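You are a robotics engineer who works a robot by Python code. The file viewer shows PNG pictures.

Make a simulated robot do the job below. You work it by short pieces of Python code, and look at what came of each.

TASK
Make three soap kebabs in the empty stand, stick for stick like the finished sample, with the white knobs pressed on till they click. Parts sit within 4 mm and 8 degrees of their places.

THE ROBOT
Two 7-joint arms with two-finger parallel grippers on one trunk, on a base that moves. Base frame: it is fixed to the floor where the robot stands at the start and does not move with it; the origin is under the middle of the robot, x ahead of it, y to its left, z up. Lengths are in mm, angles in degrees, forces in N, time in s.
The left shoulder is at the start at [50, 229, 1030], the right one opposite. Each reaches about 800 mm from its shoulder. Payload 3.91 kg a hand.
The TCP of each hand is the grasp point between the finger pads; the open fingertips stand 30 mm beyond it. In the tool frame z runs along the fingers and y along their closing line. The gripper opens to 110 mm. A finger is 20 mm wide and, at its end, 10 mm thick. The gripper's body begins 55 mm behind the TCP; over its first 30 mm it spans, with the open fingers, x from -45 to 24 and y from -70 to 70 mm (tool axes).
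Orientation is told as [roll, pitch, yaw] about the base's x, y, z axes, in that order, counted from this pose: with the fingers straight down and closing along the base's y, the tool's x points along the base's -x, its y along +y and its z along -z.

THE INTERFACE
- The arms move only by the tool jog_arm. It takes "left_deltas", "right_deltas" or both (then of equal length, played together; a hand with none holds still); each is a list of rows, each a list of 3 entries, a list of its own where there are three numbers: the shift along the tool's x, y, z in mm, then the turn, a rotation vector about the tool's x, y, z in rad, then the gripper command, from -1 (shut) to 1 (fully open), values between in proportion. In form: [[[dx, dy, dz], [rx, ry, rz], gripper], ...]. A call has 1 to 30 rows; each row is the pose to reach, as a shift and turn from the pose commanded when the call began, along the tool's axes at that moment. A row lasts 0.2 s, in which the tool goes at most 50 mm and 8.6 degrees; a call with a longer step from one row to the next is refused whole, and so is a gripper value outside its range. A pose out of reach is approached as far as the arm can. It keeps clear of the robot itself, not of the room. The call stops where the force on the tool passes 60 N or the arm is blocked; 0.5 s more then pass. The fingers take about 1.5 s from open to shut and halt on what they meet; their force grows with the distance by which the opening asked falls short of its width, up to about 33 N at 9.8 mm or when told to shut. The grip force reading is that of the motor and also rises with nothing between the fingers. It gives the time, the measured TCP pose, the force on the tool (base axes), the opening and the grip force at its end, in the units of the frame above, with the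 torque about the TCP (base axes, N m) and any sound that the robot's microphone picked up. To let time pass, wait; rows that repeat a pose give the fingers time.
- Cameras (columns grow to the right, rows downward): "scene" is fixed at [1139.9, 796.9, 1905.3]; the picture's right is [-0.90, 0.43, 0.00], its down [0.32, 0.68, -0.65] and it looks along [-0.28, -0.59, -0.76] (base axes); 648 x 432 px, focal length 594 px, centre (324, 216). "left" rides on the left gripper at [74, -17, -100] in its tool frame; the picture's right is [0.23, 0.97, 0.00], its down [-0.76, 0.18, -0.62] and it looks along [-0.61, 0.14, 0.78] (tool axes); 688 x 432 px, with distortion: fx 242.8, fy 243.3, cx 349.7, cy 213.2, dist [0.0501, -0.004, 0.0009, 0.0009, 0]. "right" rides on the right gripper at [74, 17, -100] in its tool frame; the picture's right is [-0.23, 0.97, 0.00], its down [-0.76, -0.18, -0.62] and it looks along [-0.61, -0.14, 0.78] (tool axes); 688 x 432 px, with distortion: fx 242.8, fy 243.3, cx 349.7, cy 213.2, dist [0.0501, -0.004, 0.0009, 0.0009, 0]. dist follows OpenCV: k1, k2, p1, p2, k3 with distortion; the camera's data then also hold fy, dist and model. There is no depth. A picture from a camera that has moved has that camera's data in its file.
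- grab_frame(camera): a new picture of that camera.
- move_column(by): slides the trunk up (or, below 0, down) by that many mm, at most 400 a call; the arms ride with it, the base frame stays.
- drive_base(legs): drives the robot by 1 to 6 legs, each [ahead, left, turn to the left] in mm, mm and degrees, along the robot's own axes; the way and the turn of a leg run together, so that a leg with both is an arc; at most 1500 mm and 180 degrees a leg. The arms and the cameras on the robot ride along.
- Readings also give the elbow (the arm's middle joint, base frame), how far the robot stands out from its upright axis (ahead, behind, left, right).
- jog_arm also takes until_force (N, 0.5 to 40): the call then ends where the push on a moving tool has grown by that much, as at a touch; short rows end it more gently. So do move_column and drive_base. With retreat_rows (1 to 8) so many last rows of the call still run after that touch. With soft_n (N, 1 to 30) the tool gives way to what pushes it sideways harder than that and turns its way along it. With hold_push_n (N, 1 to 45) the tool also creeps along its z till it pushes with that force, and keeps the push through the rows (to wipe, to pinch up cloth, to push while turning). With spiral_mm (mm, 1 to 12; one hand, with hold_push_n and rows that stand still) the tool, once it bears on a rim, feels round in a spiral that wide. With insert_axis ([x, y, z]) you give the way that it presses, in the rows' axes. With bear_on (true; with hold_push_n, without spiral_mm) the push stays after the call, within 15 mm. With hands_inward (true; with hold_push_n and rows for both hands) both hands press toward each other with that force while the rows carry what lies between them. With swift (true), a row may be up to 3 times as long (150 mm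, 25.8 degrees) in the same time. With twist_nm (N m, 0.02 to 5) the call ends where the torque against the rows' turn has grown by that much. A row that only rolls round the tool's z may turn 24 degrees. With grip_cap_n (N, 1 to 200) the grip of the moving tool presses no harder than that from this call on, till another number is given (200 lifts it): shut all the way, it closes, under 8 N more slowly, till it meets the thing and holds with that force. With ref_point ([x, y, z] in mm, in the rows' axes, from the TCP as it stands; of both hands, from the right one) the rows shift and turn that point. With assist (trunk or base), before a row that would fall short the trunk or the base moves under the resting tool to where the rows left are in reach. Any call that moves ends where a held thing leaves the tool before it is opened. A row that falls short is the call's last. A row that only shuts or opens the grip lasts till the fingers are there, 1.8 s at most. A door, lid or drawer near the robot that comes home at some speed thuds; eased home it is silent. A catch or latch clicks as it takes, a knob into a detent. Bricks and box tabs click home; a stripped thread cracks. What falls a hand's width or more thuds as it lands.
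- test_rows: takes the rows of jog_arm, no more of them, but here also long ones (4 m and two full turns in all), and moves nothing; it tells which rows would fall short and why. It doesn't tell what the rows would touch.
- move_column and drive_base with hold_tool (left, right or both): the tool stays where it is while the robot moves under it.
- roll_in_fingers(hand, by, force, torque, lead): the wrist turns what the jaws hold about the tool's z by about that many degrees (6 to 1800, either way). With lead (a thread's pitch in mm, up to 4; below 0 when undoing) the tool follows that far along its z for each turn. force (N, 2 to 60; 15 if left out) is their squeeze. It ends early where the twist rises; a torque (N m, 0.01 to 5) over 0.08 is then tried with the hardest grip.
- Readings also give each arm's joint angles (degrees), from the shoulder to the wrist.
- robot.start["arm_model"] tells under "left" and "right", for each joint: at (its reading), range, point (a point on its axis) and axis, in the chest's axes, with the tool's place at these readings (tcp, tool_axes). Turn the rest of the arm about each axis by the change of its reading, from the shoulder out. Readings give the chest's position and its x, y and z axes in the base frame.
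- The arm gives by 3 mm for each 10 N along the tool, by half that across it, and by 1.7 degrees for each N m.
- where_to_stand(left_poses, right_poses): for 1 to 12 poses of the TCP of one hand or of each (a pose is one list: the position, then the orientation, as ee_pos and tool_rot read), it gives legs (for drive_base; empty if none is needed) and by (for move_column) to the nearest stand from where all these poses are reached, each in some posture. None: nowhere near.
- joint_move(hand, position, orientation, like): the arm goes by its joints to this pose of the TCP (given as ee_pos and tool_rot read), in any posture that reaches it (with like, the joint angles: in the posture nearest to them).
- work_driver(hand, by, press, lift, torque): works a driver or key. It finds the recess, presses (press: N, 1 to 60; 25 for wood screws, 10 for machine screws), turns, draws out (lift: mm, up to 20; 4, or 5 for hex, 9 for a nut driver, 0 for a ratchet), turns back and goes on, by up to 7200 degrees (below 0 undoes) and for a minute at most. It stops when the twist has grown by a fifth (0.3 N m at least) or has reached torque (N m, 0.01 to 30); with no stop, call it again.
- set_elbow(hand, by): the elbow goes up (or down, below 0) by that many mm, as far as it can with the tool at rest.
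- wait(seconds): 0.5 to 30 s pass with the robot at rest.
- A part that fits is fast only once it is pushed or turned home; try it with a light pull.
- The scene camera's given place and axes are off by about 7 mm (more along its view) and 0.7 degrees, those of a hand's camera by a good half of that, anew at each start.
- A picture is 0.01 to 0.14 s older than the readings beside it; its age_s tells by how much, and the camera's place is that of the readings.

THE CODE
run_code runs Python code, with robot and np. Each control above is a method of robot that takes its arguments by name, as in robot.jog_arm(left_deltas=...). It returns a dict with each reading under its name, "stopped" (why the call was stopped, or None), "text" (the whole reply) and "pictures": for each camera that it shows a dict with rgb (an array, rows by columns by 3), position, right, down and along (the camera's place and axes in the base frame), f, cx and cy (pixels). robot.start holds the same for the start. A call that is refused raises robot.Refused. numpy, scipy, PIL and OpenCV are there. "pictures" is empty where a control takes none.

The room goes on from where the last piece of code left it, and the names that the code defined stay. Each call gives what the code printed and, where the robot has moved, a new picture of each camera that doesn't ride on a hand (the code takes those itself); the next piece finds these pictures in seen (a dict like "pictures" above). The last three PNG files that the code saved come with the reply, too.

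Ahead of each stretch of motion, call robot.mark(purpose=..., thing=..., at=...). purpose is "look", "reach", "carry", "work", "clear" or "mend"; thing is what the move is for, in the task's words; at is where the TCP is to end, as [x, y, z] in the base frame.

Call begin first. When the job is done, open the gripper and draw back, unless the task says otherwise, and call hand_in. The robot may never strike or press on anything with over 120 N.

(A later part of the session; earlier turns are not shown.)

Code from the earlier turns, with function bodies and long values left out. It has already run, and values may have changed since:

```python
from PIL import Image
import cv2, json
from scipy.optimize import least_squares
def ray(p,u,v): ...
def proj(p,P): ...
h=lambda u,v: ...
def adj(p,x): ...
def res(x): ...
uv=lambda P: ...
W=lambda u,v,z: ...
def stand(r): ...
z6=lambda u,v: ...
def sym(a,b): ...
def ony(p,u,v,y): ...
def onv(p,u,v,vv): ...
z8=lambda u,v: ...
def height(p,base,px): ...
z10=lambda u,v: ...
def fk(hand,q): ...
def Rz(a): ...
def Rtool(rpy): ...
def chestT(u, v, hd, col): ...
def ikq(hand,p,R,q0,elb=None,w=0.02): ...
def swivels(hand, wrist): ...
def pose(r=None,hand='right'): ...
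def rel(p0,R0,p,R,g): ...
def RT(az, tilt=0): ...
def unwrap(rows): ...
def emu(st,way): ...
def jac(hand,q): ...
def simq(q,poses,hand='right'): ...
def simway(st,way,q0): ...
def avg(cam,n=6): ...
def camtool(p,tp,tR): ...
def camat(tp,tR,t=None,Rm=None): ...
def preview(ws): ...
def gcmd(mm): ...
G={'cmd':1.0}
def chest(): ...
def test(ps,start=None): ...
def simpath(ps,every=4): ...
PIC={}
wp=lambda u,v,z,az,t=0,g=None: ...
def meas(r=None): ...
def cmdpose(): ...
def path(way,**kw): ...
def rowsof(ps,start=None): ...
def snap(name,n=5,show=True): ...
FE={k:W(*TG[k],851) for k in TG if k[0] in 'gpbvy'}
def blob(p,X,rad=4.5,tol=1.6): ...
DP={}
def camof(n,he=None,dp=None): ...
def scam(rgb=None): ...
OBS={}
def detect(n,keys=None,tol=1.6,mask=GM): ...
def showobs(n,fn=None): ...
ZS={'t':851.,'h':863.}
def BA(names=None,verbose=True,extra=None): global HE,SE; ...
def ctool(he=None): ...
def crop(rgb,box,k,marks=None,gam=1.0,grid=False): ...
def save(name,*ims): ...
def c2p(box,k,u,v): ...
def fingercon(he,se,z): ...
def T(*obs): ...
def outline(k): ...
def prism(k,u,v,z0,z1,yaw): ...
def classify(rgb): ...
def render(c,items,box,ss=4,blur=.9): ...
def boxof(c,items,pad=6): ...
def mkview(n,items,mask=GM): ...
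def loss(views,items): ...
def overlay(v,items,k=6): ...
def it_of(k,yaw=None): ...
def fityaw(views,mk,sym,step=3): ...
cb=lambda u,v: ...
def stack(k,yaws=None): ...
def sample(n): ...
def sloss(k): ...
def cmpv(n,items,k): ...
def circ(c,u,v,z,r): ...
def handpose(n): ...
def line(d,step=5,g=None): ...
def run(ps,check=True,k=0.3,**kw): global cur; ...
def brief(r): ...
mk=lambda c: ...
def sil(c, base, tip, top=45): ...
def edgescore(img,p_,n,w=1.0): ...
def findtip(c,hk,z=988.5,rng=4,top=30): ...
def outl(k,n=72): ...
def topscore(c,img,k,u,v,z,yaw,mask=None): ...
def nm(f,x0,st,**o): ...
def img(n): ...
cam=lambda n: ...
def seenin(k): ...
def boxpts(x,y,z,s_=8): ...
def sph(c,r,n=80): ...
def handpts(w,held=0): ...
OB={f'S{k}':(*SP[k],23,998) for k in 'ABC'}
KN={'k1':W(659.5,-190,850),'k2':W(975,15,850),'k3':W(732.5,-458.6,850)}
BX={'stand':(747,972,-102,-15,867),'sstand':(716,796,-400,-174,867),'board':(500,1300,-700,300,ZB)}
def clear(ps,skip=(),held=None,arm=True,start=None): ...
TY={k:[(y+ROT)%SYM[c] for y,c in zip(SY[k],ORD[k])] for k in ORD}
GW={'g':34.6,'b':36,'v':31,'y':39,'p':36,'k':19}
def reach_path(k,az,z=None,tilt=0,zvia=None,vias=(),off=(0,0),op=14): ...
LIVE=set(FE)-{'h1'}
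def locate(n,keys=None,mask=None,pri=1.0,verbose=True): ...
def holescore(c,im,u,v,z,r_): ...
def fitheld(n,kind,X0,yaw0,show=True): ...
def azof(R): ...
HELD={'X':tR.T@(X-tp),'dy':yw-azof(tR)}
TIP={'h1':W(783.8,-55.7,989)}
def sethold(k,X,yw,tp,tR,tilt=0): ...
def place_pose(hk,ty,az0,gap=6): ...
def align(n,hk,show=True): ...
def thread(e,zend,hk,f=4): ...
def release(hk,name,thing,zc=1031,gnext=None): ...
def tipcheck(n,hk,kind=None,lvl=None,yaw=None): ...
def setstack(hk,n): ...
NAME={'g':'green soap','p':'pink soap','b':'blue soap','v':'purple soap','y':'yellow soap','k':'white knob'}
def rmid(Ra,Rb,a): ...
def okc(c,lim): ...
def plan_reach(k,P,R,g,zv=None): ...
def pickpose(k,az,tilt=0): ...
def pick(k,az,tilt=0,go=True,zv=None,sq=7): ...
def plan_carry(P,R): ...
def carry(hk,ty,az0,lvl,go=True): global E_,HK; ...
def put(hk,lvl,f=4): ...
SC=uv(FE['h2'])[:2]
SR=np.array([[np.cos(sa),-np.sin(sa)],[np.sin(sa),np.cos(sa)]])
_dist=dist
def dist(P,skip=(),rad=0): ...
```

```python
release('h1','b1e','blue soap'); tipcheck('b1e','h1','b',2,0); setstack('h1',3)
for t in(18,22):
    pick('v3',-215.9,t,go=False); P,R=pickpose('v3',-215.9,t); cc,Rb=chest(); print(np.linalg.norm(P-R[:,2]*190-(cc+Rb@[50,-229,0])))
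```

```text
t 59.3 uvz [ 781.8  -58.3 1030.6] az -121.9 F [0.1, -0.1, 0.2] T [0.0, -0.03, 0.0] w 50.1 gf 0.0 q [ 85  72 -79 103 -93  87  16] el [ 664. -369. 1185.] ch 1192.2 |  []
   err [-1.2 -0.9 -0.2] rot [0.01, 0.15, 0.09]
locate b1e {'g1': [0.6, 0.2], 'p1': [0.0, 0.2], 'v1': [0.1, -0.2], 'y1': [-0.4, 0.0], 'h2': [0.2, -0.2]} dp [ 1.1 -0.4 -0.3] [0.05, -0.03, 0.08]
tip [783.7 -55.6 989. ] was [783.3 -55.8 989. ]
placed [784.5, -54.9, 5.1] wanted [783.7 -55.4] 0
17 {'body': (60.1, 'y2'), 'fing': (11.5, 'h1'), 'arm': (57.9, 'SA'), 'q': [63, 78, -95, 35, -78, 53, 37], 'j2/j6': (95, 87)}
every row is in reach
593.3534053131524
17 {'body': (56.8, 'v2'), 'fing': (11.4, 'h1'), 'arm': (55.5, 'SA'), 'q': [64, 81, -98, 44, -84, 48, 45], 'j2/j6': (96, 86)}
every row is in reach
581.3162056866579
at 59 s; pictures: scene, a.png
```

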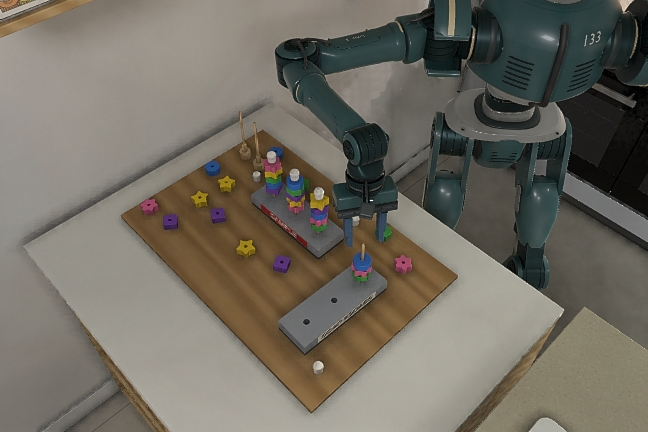

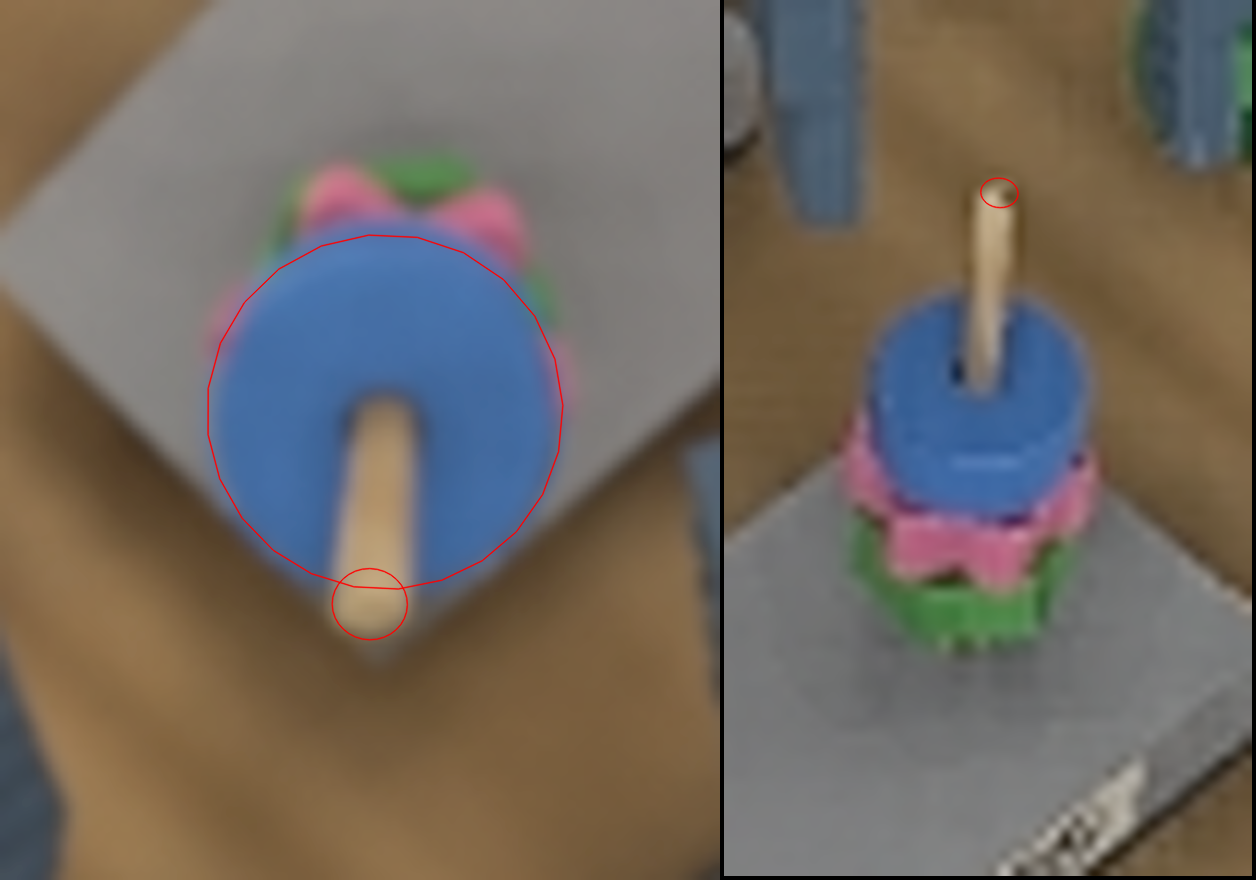

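```python
pick('v3',-215.9,20)
Image.fromarray(PIC['v3b']['rgb']).resize((1376,864),Image.BICUBIC).save('b.png')
```

```text
17 {'body': (58.7, 'y2'), 'fing': (11.4, 'h1'), 'arm': (57.1, 'SA'), 'q': [64, 80, -97, 40, -81, 50, 41], 'j2/j6': (96, 86)}
t 63.9 uvz [ 964.8 -477.6  863.3] az 144.0 F [0.6, 0.0, 0.0] T [0.02, 0.0, 0.02] w 30.3 gf 21.0 q [ 62  80 -94  40 -82  50  42] el [ 633. -410. 1157.] ch 1192.2 |  ['right_mean force: [-0.08, -0.34, 0.3]']
   err [ 0.6  0.9 -0.5] rot [0.08, -0.06, -0.07]
locate v3b {'p3': [0.1, -0.0]} dp [-0.1 -0.6  0.2] [-0.01, -0.0, -0.01]
hole [970.11, -482.0, 3.69] outline [970.33, -481.97, 52.81] expected [ 969.6 -483.2  848.1] 54.1
held [ 1.3 -0.8 17.3] up [0.342, -0.001, -0.94] dy 268.8
at 64 s; pictures: scene, a.png, b.png
```

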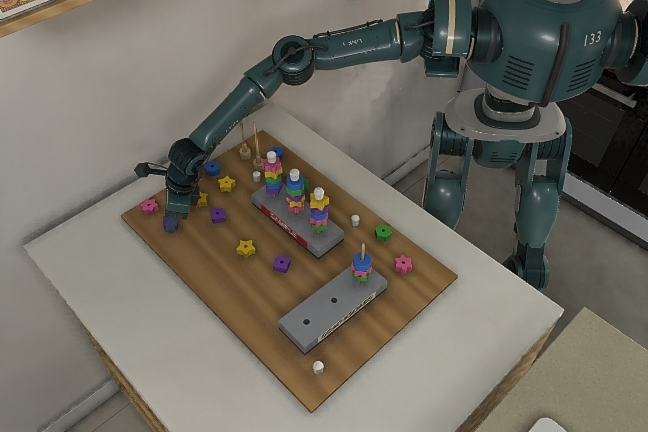

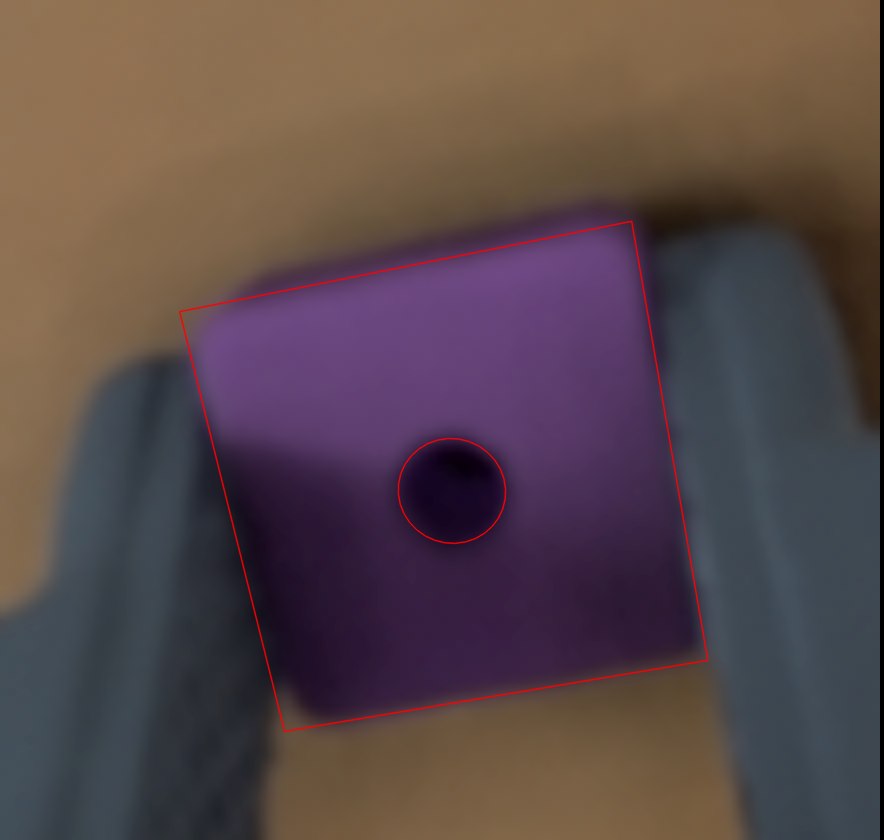

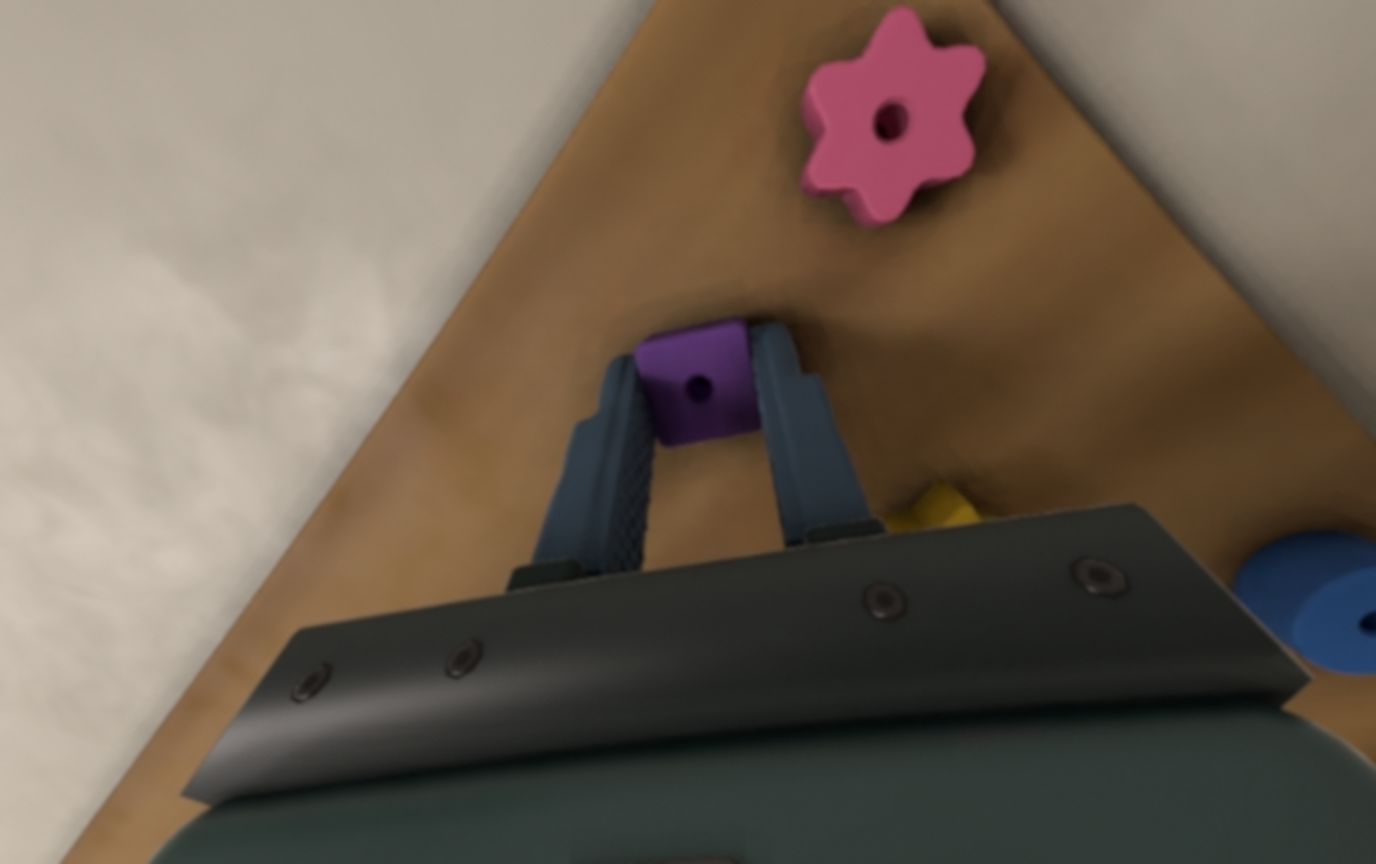

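```python
def standedges():
    C=[SC+SR@np.array(a) for a in[(-115,40),(-115,-40),(115,-40),(115,40)]]; out=[]
    for i in range(4):
        a,b=C[i],C[(i+1)%4]; L=np.linalg.norm(b-a)
        for t in np.arange(4,L-3,5): out.append((W(*(a+(b-a)*t/L),ZS['h']),W(*((b-a)/L),0),i))
    return out
GMC=np.zeros((432,688),np.uint8); cv2.fillPoly(GMC,[(np.array([(0,864),(140,864),(215,805),(180,795),(295,625),(1140,497),(1315,680),(1376,780),(1376,864)])/2).astype(np.int32)],1)
def gmask(w,held=True):
    m=GMC.copy(); c=ctool()
    for sg in(1,-1):
        for bx in(((-10,10),(w/2,w/2+10),(8,30)),((-10,10),(w/2,w/2+16),(-45,8)),((-14,14),(w/2-2,w/2+17),(-55,-45))):
            cv2.fillConvexPoly(m,cv2.convexHull(proj(c,boxpts(*bx,100)*[1,sg,1]).astype(np.int32)),1)
    if held and 'pts' in HELD: cv2.fillConvexPoly(m,cv2.convexHull(proj(c,HELD['pts']).astype(np.int32)),1)
    return m
def occl(c,m):
    a=np.linspace(0,2*np.pi,12)
    for k,(u,v,r_,z) in OB.items():
        if z<870: continue
        P=np.array([W(u+r_*np.cos(t),v+r_*np.sin(t),zz) for t in a for zz in((866 if r_<10 else 886),z)])
        if ((P-c['position'])@c['along']).min()>15:
            q=proj(c,P)
            if np.abs(q).max()<5000: cv2.fillConvexPoly(m,cv2.convexHull(q.astype(np.int32)),1)
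    return cv2.dilate(m,np.ones((9,9)))
def edgeobs(n,held=True):
    c=camof(n); m=occl(c,gmask(PIC[n]['w'],held)); im=img(n); out=[]
    for P,d,i in standedges():
        v_=P-c['position']
        if v_@c['along']<.45*np.linalg.norm(v_): continue
        q=proj(c,[P,P+d]); t=(q[1]-q[0])/np.linalg.norm(q[1]-q[0]); nn=np.array([t[1],-t[0]]); x_=q[0]
        if not(6<x_[0]<681 and 6<x_[1]<425) or m[int(x_[1]),int(x_[0])]: continue
        outn=np.cross(d,[0,0,1]); outn*=np.sign(outn@(P-FE['h2']))
        face=-(v_@outn)/np.linalg.norm(v_)
        if -.02<face<.35: continue      # side face seen at a grazing angle
        s_=np.arange(-2.5,2.51,.25); g=edgescore(im,x_+s_[:,None]*nn,np.tile(nn,(len(s_),1)),.8)**2; j=g.argmax()
        if j in(0,len(s_)-1) or g[j]<10: continue
        w=np.clip(g-.75*g[j],0,None); out.append((P,nn,x_+nn*(s_@w)/w.sum(),i))
    return out
EO={}
def locate(n,keys=None,mask=None,pri=1.0,verbose=True,held=True):
    if keys is None: keys=[k for k in FE if k in LIVE]
    DP[n]=np.zeros(6); c=camof(n); detect(n,keys=keys,tol=1.3,mask=occl(c,gmask(PIC[n]['w'],held)))
    for k in list(OBS[n]):
        o,d=ray(c,*OBS[n][k])
        if np.linalg.norm(np.cross(FE[k]-o,d))>2.5 or abs(d[2])<.5: del OBS[n][k]
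    kk=list(OBS[n]); eo=EO[n]=edgeobs(n,held)
    rb=lambda e:np.sign(e)*np.sqrt(4*(np.sqrt(1+e*e/2)-1))
    def parts(dp):
        c=camof(n,dp=dp)
        a=(proj(c,[FE[k] for k in kk])-[OBS[n][k] for k in kk]) if kk else np.zeros((0,2))
        b=((proj(c,[e[0] for e in eo])-[e[2] for e in eo])*[e[1] for e in eo]).sum(1) if eo else np.zeros(0)
        return a,b
    def res(dp):
        a,b=parts(dp); return np.r_[rb(a.ravel()/.25),rb(b/.3)*.35,dp[:3]/.5/pri,dp[3:]/np.radians(.08)/pri]
    o=least_squares(res,np.zeros(6),x_scale=[1,1,1,.005,.005,.005]); DP[n]=o.x; a,b=parts(o.x); ii=np.array([e[3] for e in eo])
    if verbose: print('locate',n,{k:x_.round(1).tolist() for k,x_ in zip(kk,a)},{int(i):(int((ii==i).sum()),round(float(np.median(b[ii==i])),2)) for i in set(ii)},'dp',uv(o.x[:3]),np.degrees(o.x[3:]).round(2).tolist())
    return handpose(n)
LV=set(LIVE); LIVE|={'v3'}
for n in('g2e','p2e','b1e','b1c'): locate(n)
LIVE=LV; HELD['dy']=269.7
carry('h1',TY['C'][3],-202,3)
```

```text
locate g2e {'g1': [0.0, 0.2], 'p1': [-0.1, 0.1], 'y1': [-0.2, 0.3], 'h2': [0.0, 0.0], 'h3': [0.0, 0.0]} {0: (10, 0.5), 1: (33, 0.16), 2: (10, 0.08)} dp [-0.  -0.1 -0.1] [-0.05, 0.03, -0.03]
locate p2e {'p1': [0.1, 0.2], 'v1': [-0.1, 0.1], 'y1': [0.0, -0.1], 'h2': [0.2, 0.1]} {0: (7, 0.57), 1: (34, 0.18)} dp [ 0.7  0.  -0.5] [0.02, -0.02, 0.06]
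locate b1e {'p1': [0.1, 0.4], 'v1': [0.2, -0.1], 'y1': [-0.2, 0.0], 'h2': [0.2, -0.0]} {0: (6, 0.47), 1: (35, 0.13)} dp [ 1.1 -0.1 -0.4] [0.04, -0.04, 0.04]
locate b1c {'p1': [0.1, 0.3], 'v1': [0.1, -0.0], 'y1': [-0.1, 0.1], 'h2': [0.2, -0.0]} {0: (6, 0.51), 1: (34, 0.17)} dp [ 0.7 -0.1 -0.3] [0.01, -0.03, 0.0]
16 az -201.8 {'body': (62.7, 'y2'), 'fing': (10.0, 'h1'), 'held': (5.8, 'h1'), 'arm': (65.5, 'SA'), 'q': [85, 64, -80, 108, -110, 101, 105], 'j2/j6': (94, 101)}
t 67.5 uvz [ 776.5  -53.5 1029.4] az 158.1 F [-0.4, 0.1, -0.3] T [0.0, -0.01, 0.0] w 30.3 gf 21.7 q [  84   63  -80  108 -110  102  106] el [ 680. -323. 1181.] ch 1192.5 |  []
   err [-0.9  0.9  0.2] rot [-0.07, -0.19, -0.06]
locate v3c {'g1': [0.1, -0.1], 'h2': [0.1, -0.1], 'h3': [0.0, -0.1]} {1: (29, 0.22), 3: (33, 0.2)} dp [ 0.7 -1.1 -0.3] [-0.08, -0.07, -0.05]
hole [783.66, -55.77, 3.66] outline [783.99, -55.92, 66.87] expected [ 783.6  -55.9 1013.9] 67.8
tilt of soap [-0.18, 0.24] yaw 66.9 tip - hole [-0.11, 0.35, -6.9]
at 68 s; pictures: scene, a.png
```

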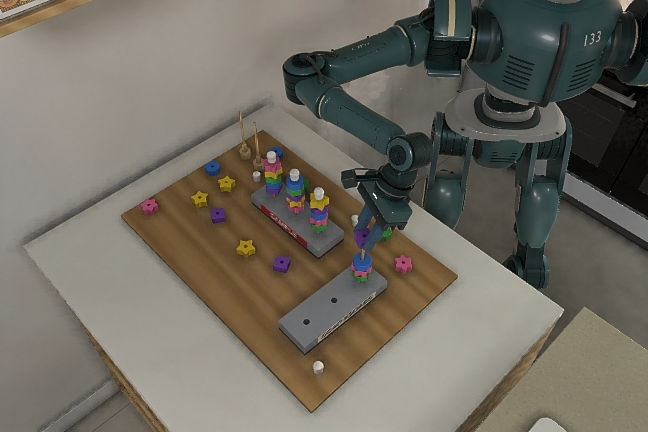

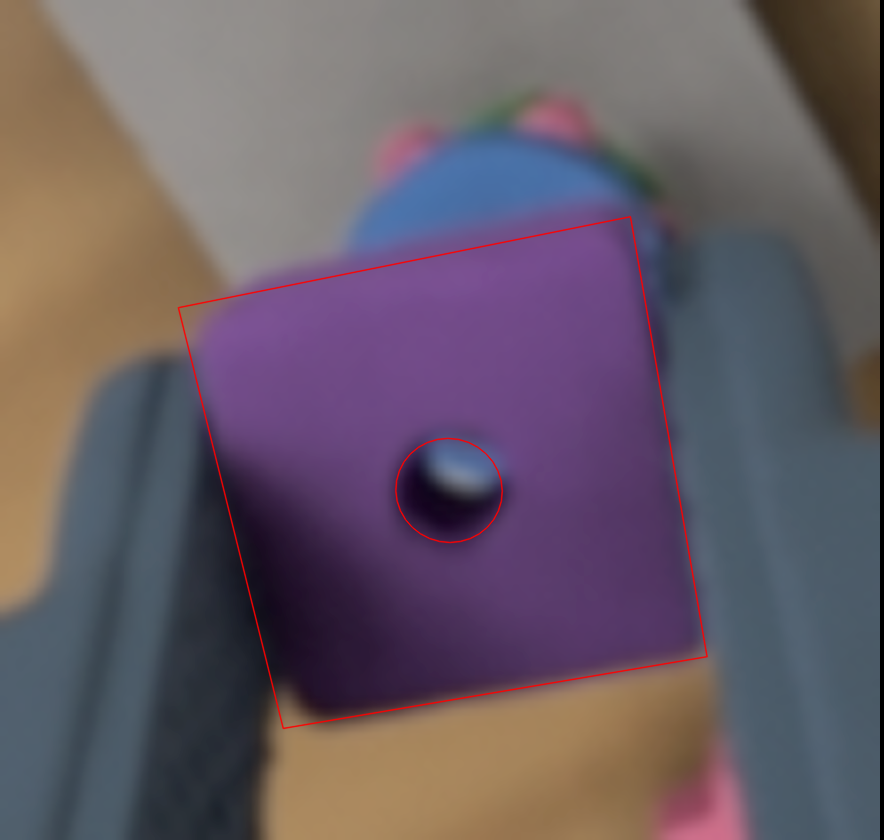

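```python
r=put('h1',3)
p=snap('v3d',n=2)
if not r['stopped']:
    release('h1','v3e','purple soap'); HELD.pop('pts'); tipcheck('v3e','h1','v',3,TY['C'][3]); setstack('h1',4)
```

```text
t 70.4 uvz [777.4 -53.5 973.6] az 158.1 F [0.0, 1.0, -0.2] T [0.05, 0.0, 0.01] w 30.3 gf 21.4 q [  80   64  -85  108 -114   94  108] el [ 681. -325. 1164.] ch 1191.1 |  []
   err [ 0.7 -0.4 -1.1] rot [-0.05, -0.13, -0.04]
t 72.2 uvz [ 775.4  -55.1 1030.8] az 158.1 F [0.0, -0.8, 0.4] T [0.0, 0.03, 0.02] w 45.1 gf 0.1 q [  85   64  -81  108 -110  102  106] el [ 678. -326. 1180.] ch 1191.1 |  []
   err [-0.5 -1.5 -0.7] rot [-0.05, -0.13, -0.04]
locate v3e {'g1': [0.1, 0.0], 'p1': [0.2, 0.2], 'h2': [0.1, -0.0], 'h3': [-0.1, -0.2]} {0: (4, 0.23), 1: (31, 0.23), 3: (36, 0.14)} dp [ 0.2 -0.4  0.2] [-0.04, 0.0, -0.03]
tip [783.9 -55.4 989. ] was [783.7 -55.6 989. ]
placed [784.1, -56.7, 68.4] wanted [783.7 -55.4] 67.9
at 72 s; pictures: scene, v3d.png, a.png
```

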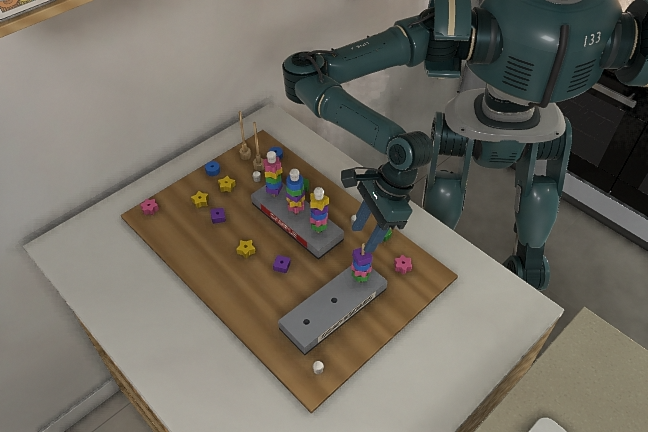

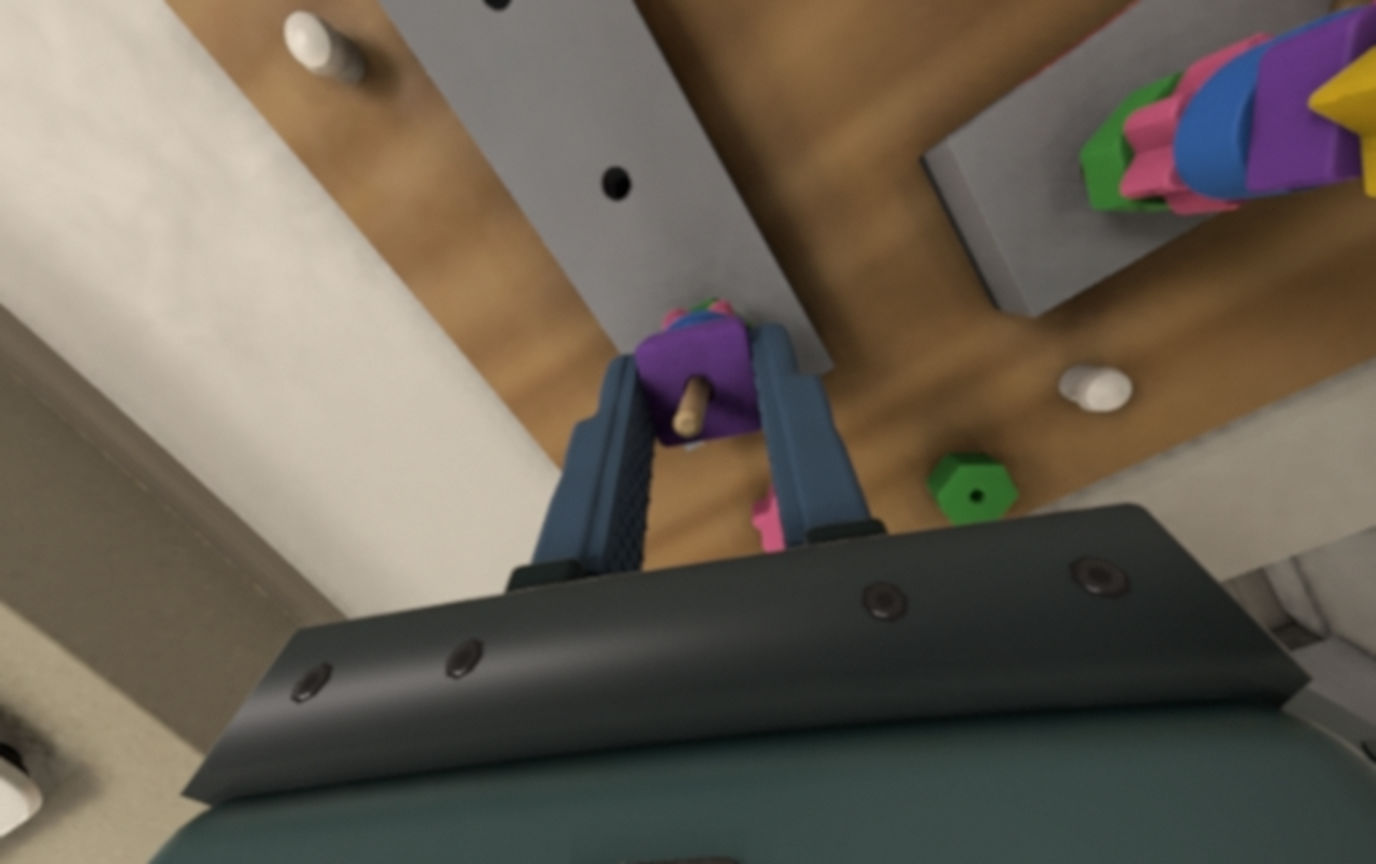

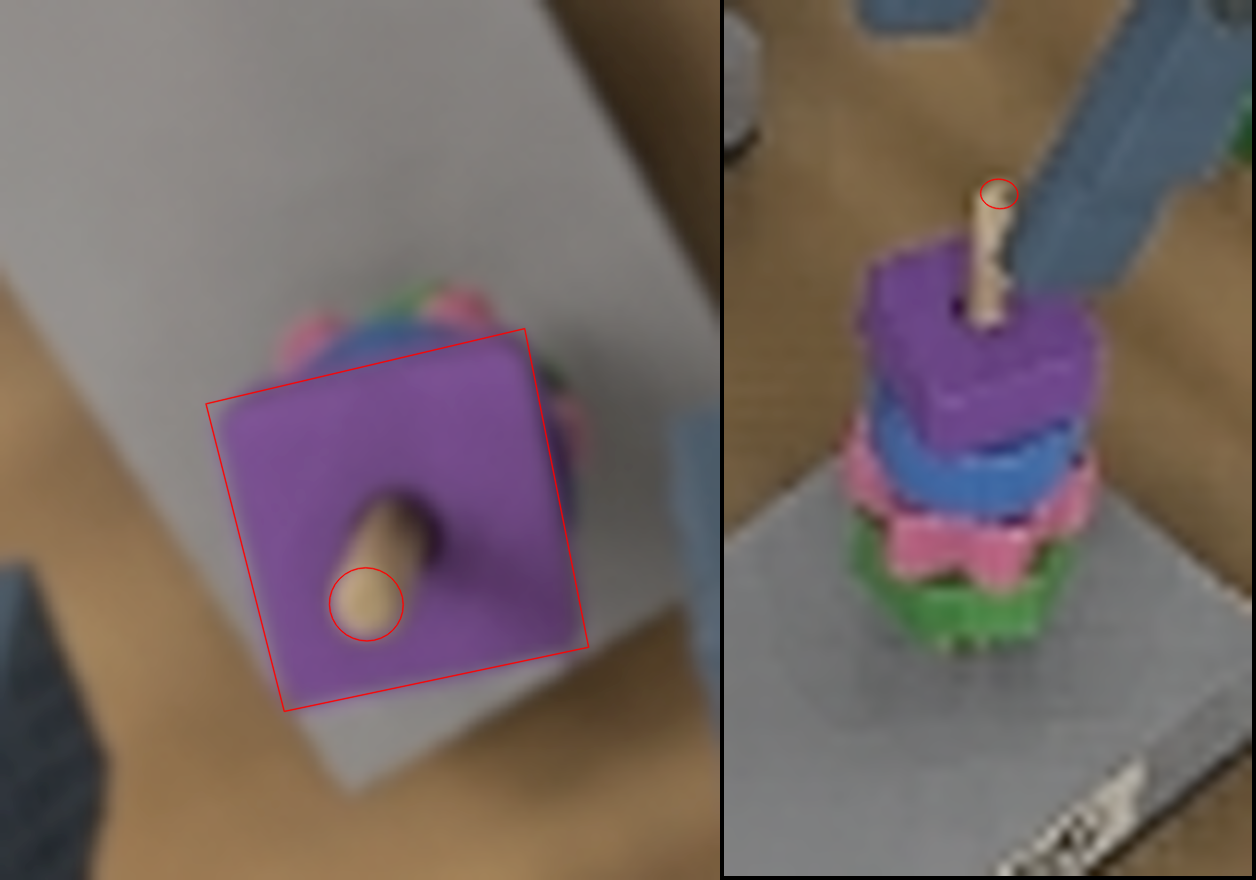

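```python
pick('y1',-184.5)
Image.fromarray(PIC['y1b']['rgb']).resize((1376,864),Image.BICUBIC).save('b.png')
```

```text
11 {'body': (47.6, 'SC'), 'fing': (9.5, 'h1'), 'arm': (47.5, 'SA'), 'q': [68, 81, -90, 66, -84, 68, 32], 'j2/j6': (87, 100)}
t 75.5 uvz [ 892.  -305.3  863.6] az 175.6 F [-0.1, 0.0, -0.4] T [-0.01, 0.0, 0.03] w 39.4 gf 25.9 q [ 63  81 -85  66 -85  68  32] el [ 632. -413. 1161.] ch 1191.1 |  ['right_mean force: [0.18, -0.16, 0.24]']
   err [-0.2 -0.1  0.1] rot [0.28, -0.22, 0.1]
locate y1b {'v1': [-0.1, -0.0], 'v2': [0.0, -0.0]} {1: (15, -0.22), 3: (14, -0.13)} dp [ 0.6 -0.  -0.7] [-0.03, 0.01, -0.01]
hole [893.2, -301.75, 3.52] outline [892.78, -301.57, 47.94] expected [ 892.9 -302.5  848.1] 49.5
held [-0.4 -3.4 14.4] up [0.003, -0.005, -1.0] dy 232.4
at 76 s; pictures: scene, a.png, b.png
```

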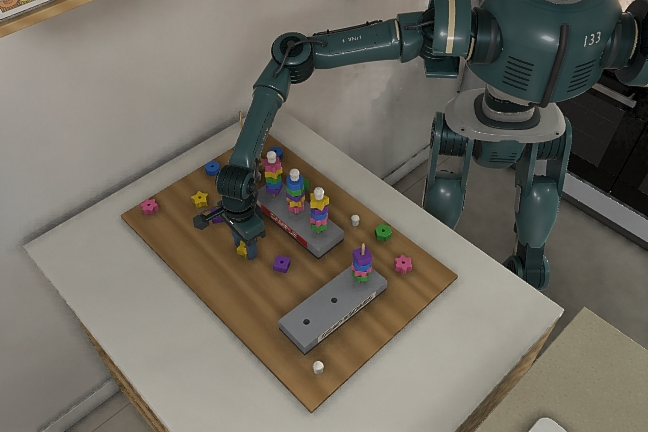

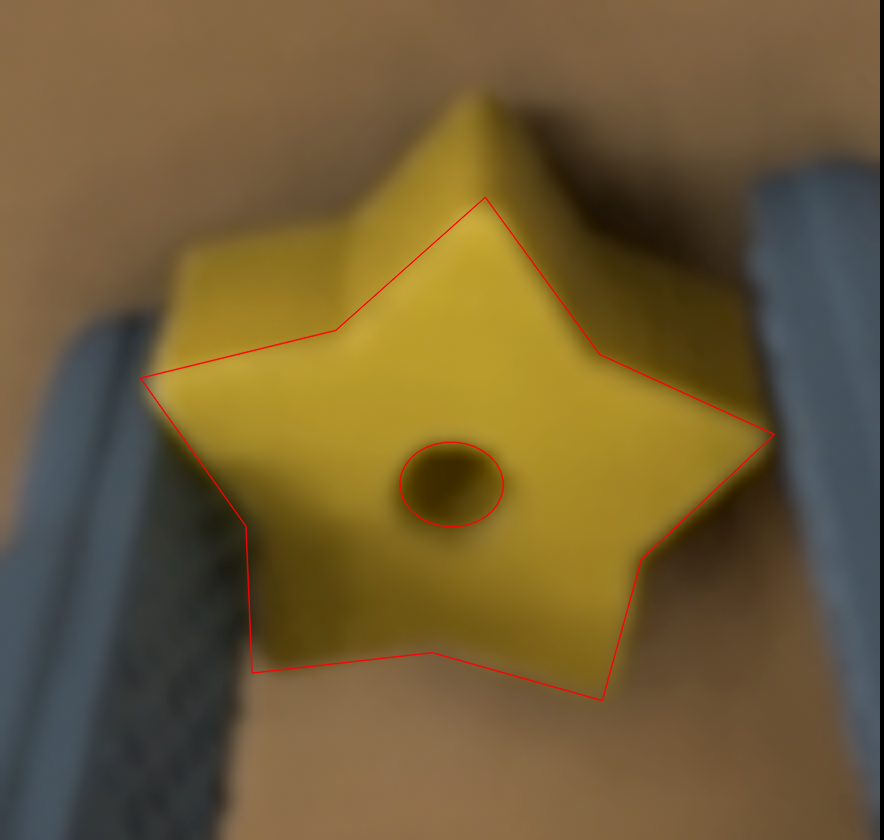

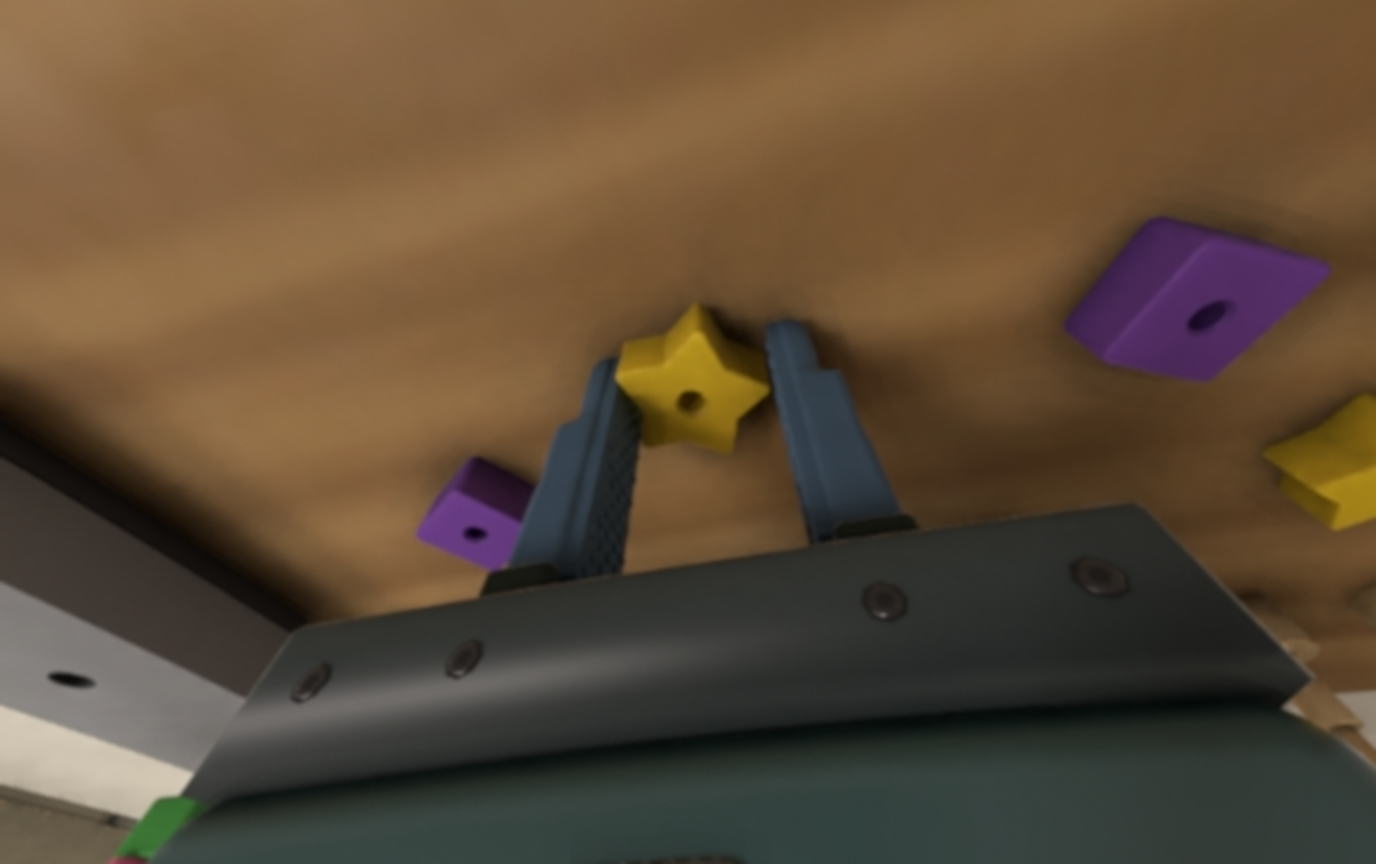

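```python
def finish(hk,lvl,ty):
    k=HELD['k']; r=put(hk,lvl); snap(k+'d',n=2,show=False)
    if r['stopped']: Image.fromarray(PIC[k+'d']['rgb']).resize((1376,864),Image.BICUBIC).save('d.png'); return False
    release(hk,k+'e',NAME[k[0]]); HELD.pop('pts'); setstack(hk,lvl+1); tipcheck(k+'e',hk,k[0],lvl,ty); return True
carry('h1',TY['C'][4],-154,4)
finish('h1',4,TY['C'][4])
```

```text
11 az -152.8 {'body': (60.4, 'SB'), 'fing': (7.6, 'h1'), 'held': (5.8, 'h1'), 'arm': (55.5, 'SA'), 'q': [82, 65, -75, 95, -93, 98, 45], 'j2/j6': (85, 98)}
t 78.1 uvz [ 785.9  -57.5 1027.9] az -152.9 F [-0.2, 0.8, -1.1] T [-0.01, 0.03, 0.0] w 39.4 gf 25.6 q [ 85  65 -79  95 -91  97  45] el [ 676. -337. 1184.] ch 1190.3 |  []
   err [ 0.4  0.4 -0.6] rot [0.05, -0.09, -0.14]
locate y1c {'v1': [-0.1, 0.1], 'h2': [0.2, -0.0]} {0: (2, 0.21), 1: (22, 0.17), 3: (22, 0.12)} dp [-0.  -0.2 -0.4] [-0.01, 0.01, -0.05]
hole [784.65, -55.37, 3.46] outline [784.0, -55.44, 80.54] expected [ 784.3  -55.3 1013. ] 79.4
tilt of soap [-0.04, 0.29] yaw 8.5 tip - hole [-0.48, 0.06, -6.03]
t 80.2 uvz [786.7 -58.3 990.8] az -153.0 F [0.1, 0.1, -0.1] T [0.02, -0.01, -0.02] w 39.4 gf 25.5 q [ 83  66 -83  96 -92  92  45] el [ 678. -336. 1176.] ch 1188.0 |  []
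   err [ 0.9  0.2 -0.8] rot [0.08, 0.07, -0.2]
t 81.6 uvz [ 787.5  -58.2 1030.9] az -153.0 F [0.3, 0.1, -0.3] T [0.02, -0.02, 0.02] w 53.3 gf 0.1 q [ 87  66 -80  95 -90  97  45] el [ 675. -336. 1183.] ch 1188.0 |  []
   err [ 1.2 -0.1 -0.7] rot [0.08, 0.07, -0.2]
locate y1e {'g1': [0.3, 0.3], 'v1': [-0.1, 0.0], 'h2': [0.2, -0.1]} {0: (2, 0.09), 1: (22, 0.22), 3: (22, 0.06)} dp [ 0.2  0.  -0.1] [-0.0, 0.02, 0.03]
tip [783.3 -55.1 989. ] was [783.9 -55.4 989. ]
placed [783.9, -55.4, 9.3] wanted [783.7 -55.4] 7.6
at 82 s; pictures: scene, a.png
```

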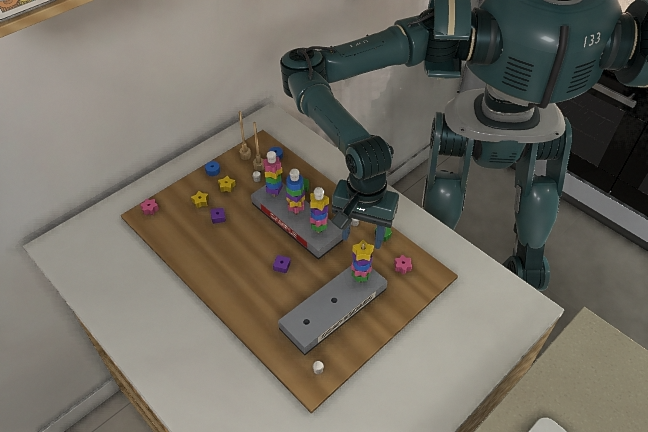

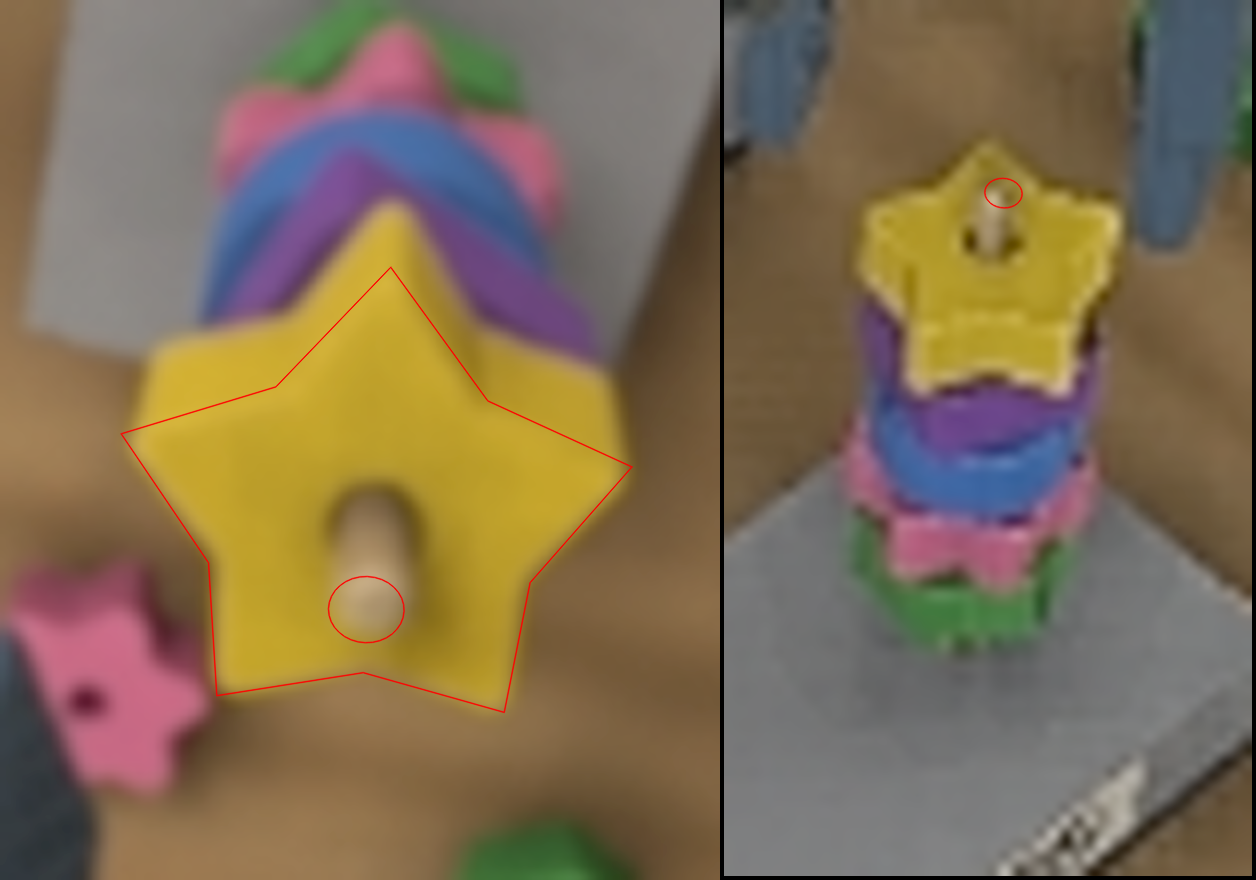

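```python
TIP['h1']=W(783.7,-55.6,989)
c=camof('v3d'); locate('v3d',held=False); c=camof('v3d')
ims=[]
for k in('k2','k1'):
    m=proj(c,KN[k]-[0,0,10])[0].astype(int); u,v,_=uv(KN[k]); ims.append(crop(c['rgb'],(m[0]-28,max(0,m[1]-24),m[0]+28,m[1]+26),11,[circ(c,u,v,848,10),circ(c,u,v,830,9)],.9))
save('b',*ims)
pick('k2',-155,20,go=False); P,R=pickpose('k2',-155,20); cc,Rb=chest(); print(np.linalg.norm(P-R[:,2]*190-(cc+Rb@[50,-229,0])))
```

```text
locate v3d {'h2': [0.0, -0.0]} {1: (16, -0.0), 3: (24, 0.07)} dp [ 0.  -0.8 -0.2] [-0.04, -0.0, -0.05]
10 {'body': (40.4, 'stand'), 'fing': (1.3, 'stand'), 'arm': (41.8, 'h1'), 'q': [72, 39, -82, 40, -103, 58, 21], 'j2/j6': (65, 96)}
every row is in reach
587.1905933588293
at 82 s; pictures: scene, b.png
```

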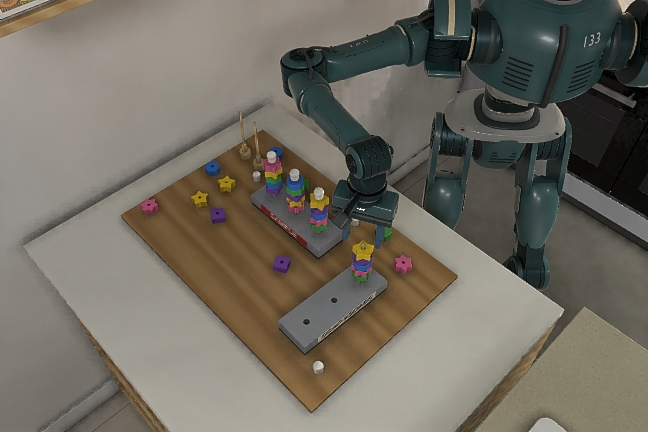

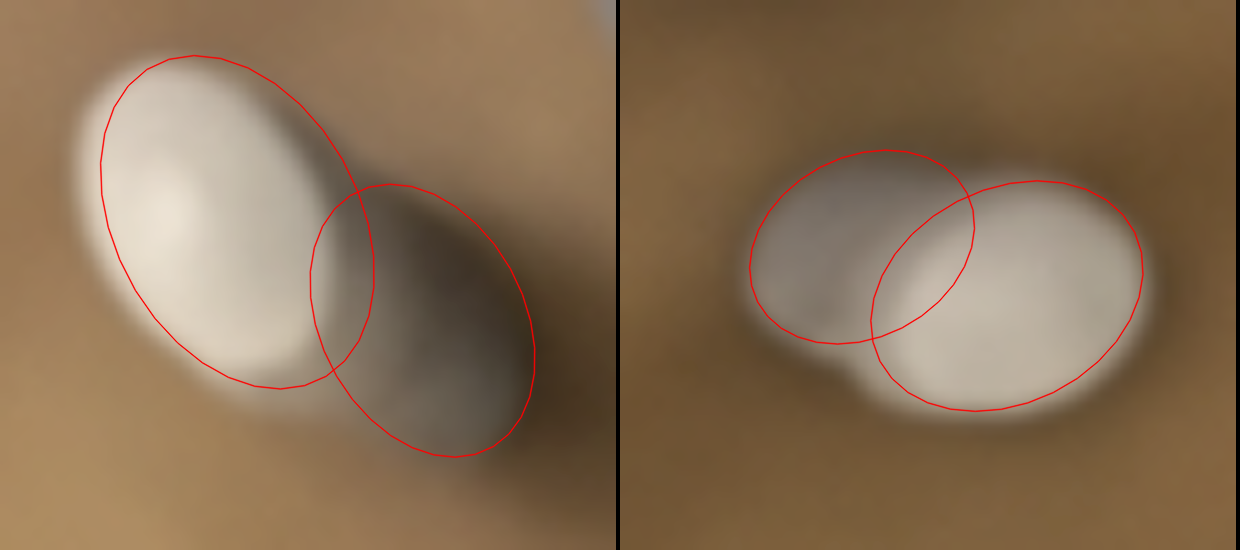

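```python
KN['k2']=W(975.6,16.6,850); OB['k2']=(975.6,16.6,10.5,851)
for az in(-110,-125,-140,-170,-180,-190):
  for t in(20,24):
    P,R=pickpose('k2',az,t); g=gcmd(31); G0=G['cmd']; G['cmd']=g
    c=clear([(P,R,g)],('k2',),arm=False,start=(P+[0,0,40],R)); G['cmd']=G0
    print(az,t,c,round(np.linalg.norm(P-R[:,2]*190-(cc+Rb@[50,-229,0]))))
```

```text
-110 20 {'body': (40.4, 'stand'), 'fing': (17.2, 'stand')} 612
-110 24 {'body': (35.7, 'stand'), 'fing': (14.6, 'stand')} 605
-125 20 {'body': (40.4, 'stand'), 'fing': (12.9, 'stand')} 600
-125 24 {'body': (35.7, 'stand'), 'fing': (10.7, 'stand')} 590
-140 20 {'body': (40.4, 'stand'), 'fing': (6.4, 'stand')} 591
-140 24 {'body': (35.7, 'stand'), 'fing': (4.6, 'stand')} 580
-170 20 {'body': (40.5, 'stand'), 'fing': (4.4, 'stand')} 590
-170 24 {'body': (35.7, 'stand'), 'fing': (3.8, 'stand')} 578
-180 20 {'body': (41.4, 'stand'), 'fing': (7.0, 'stand')} 594
-180 24 {'body': (38.2, 'stand'), 'fing': (6.9, 'stand')} 583
-190 20 {'body': (41.4, 'stand'), 'fing': (7.3, 'stand')} 600
-190 24 {'body': (38.2, 'stand'), 'fing': (7.5, 'stand')} 591
at 82 s; pictures: none, as the robot has not moved
```

```python
GW['k']=17.5
pick('k2',-130,23,sq=17.5)
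c=camof('k2b'); u,v,_=uv(KN['k2']); m=proj(c,KN['k2'])[0].astype(int)
save('a',crop(c['rgb'],(m[0]-40,m[1]-40,m[0]+40,m[1]+40),12,[circ(c,u,v,847,10.5),circ(c,u,v,830,9)],.9))
```

```text
10 {'body': (36.9, 'stand'), 'fing': (9.6, 'stand'), 'arm': (41.6, 'SC'), 'q': [70, 42, -78, 39, -93, 55, -13], 'j2/j6': (65, 96)}
t 84.9 uvz [970.5  10.2 865.4] az -130.0 F [-0.4, 0.0, -0.2] T [0.04, 0.04, 0.01] w 19.4 gf 32.9 q [ 69  41 -76  38 -94  56 -14] el [ 682. -213. 1104.] ch 1188.0 |  ['right_mean force: [0.01, 0.02, 0.52]']
   err [0.2 0.7 0.2] rot [0.04, 0.21, 0.08]
locate k2b {} {} dp [0. 0. 0.] [0.0, 0.0, 0.0]
at 85 s; pictures: scene, a.png
```

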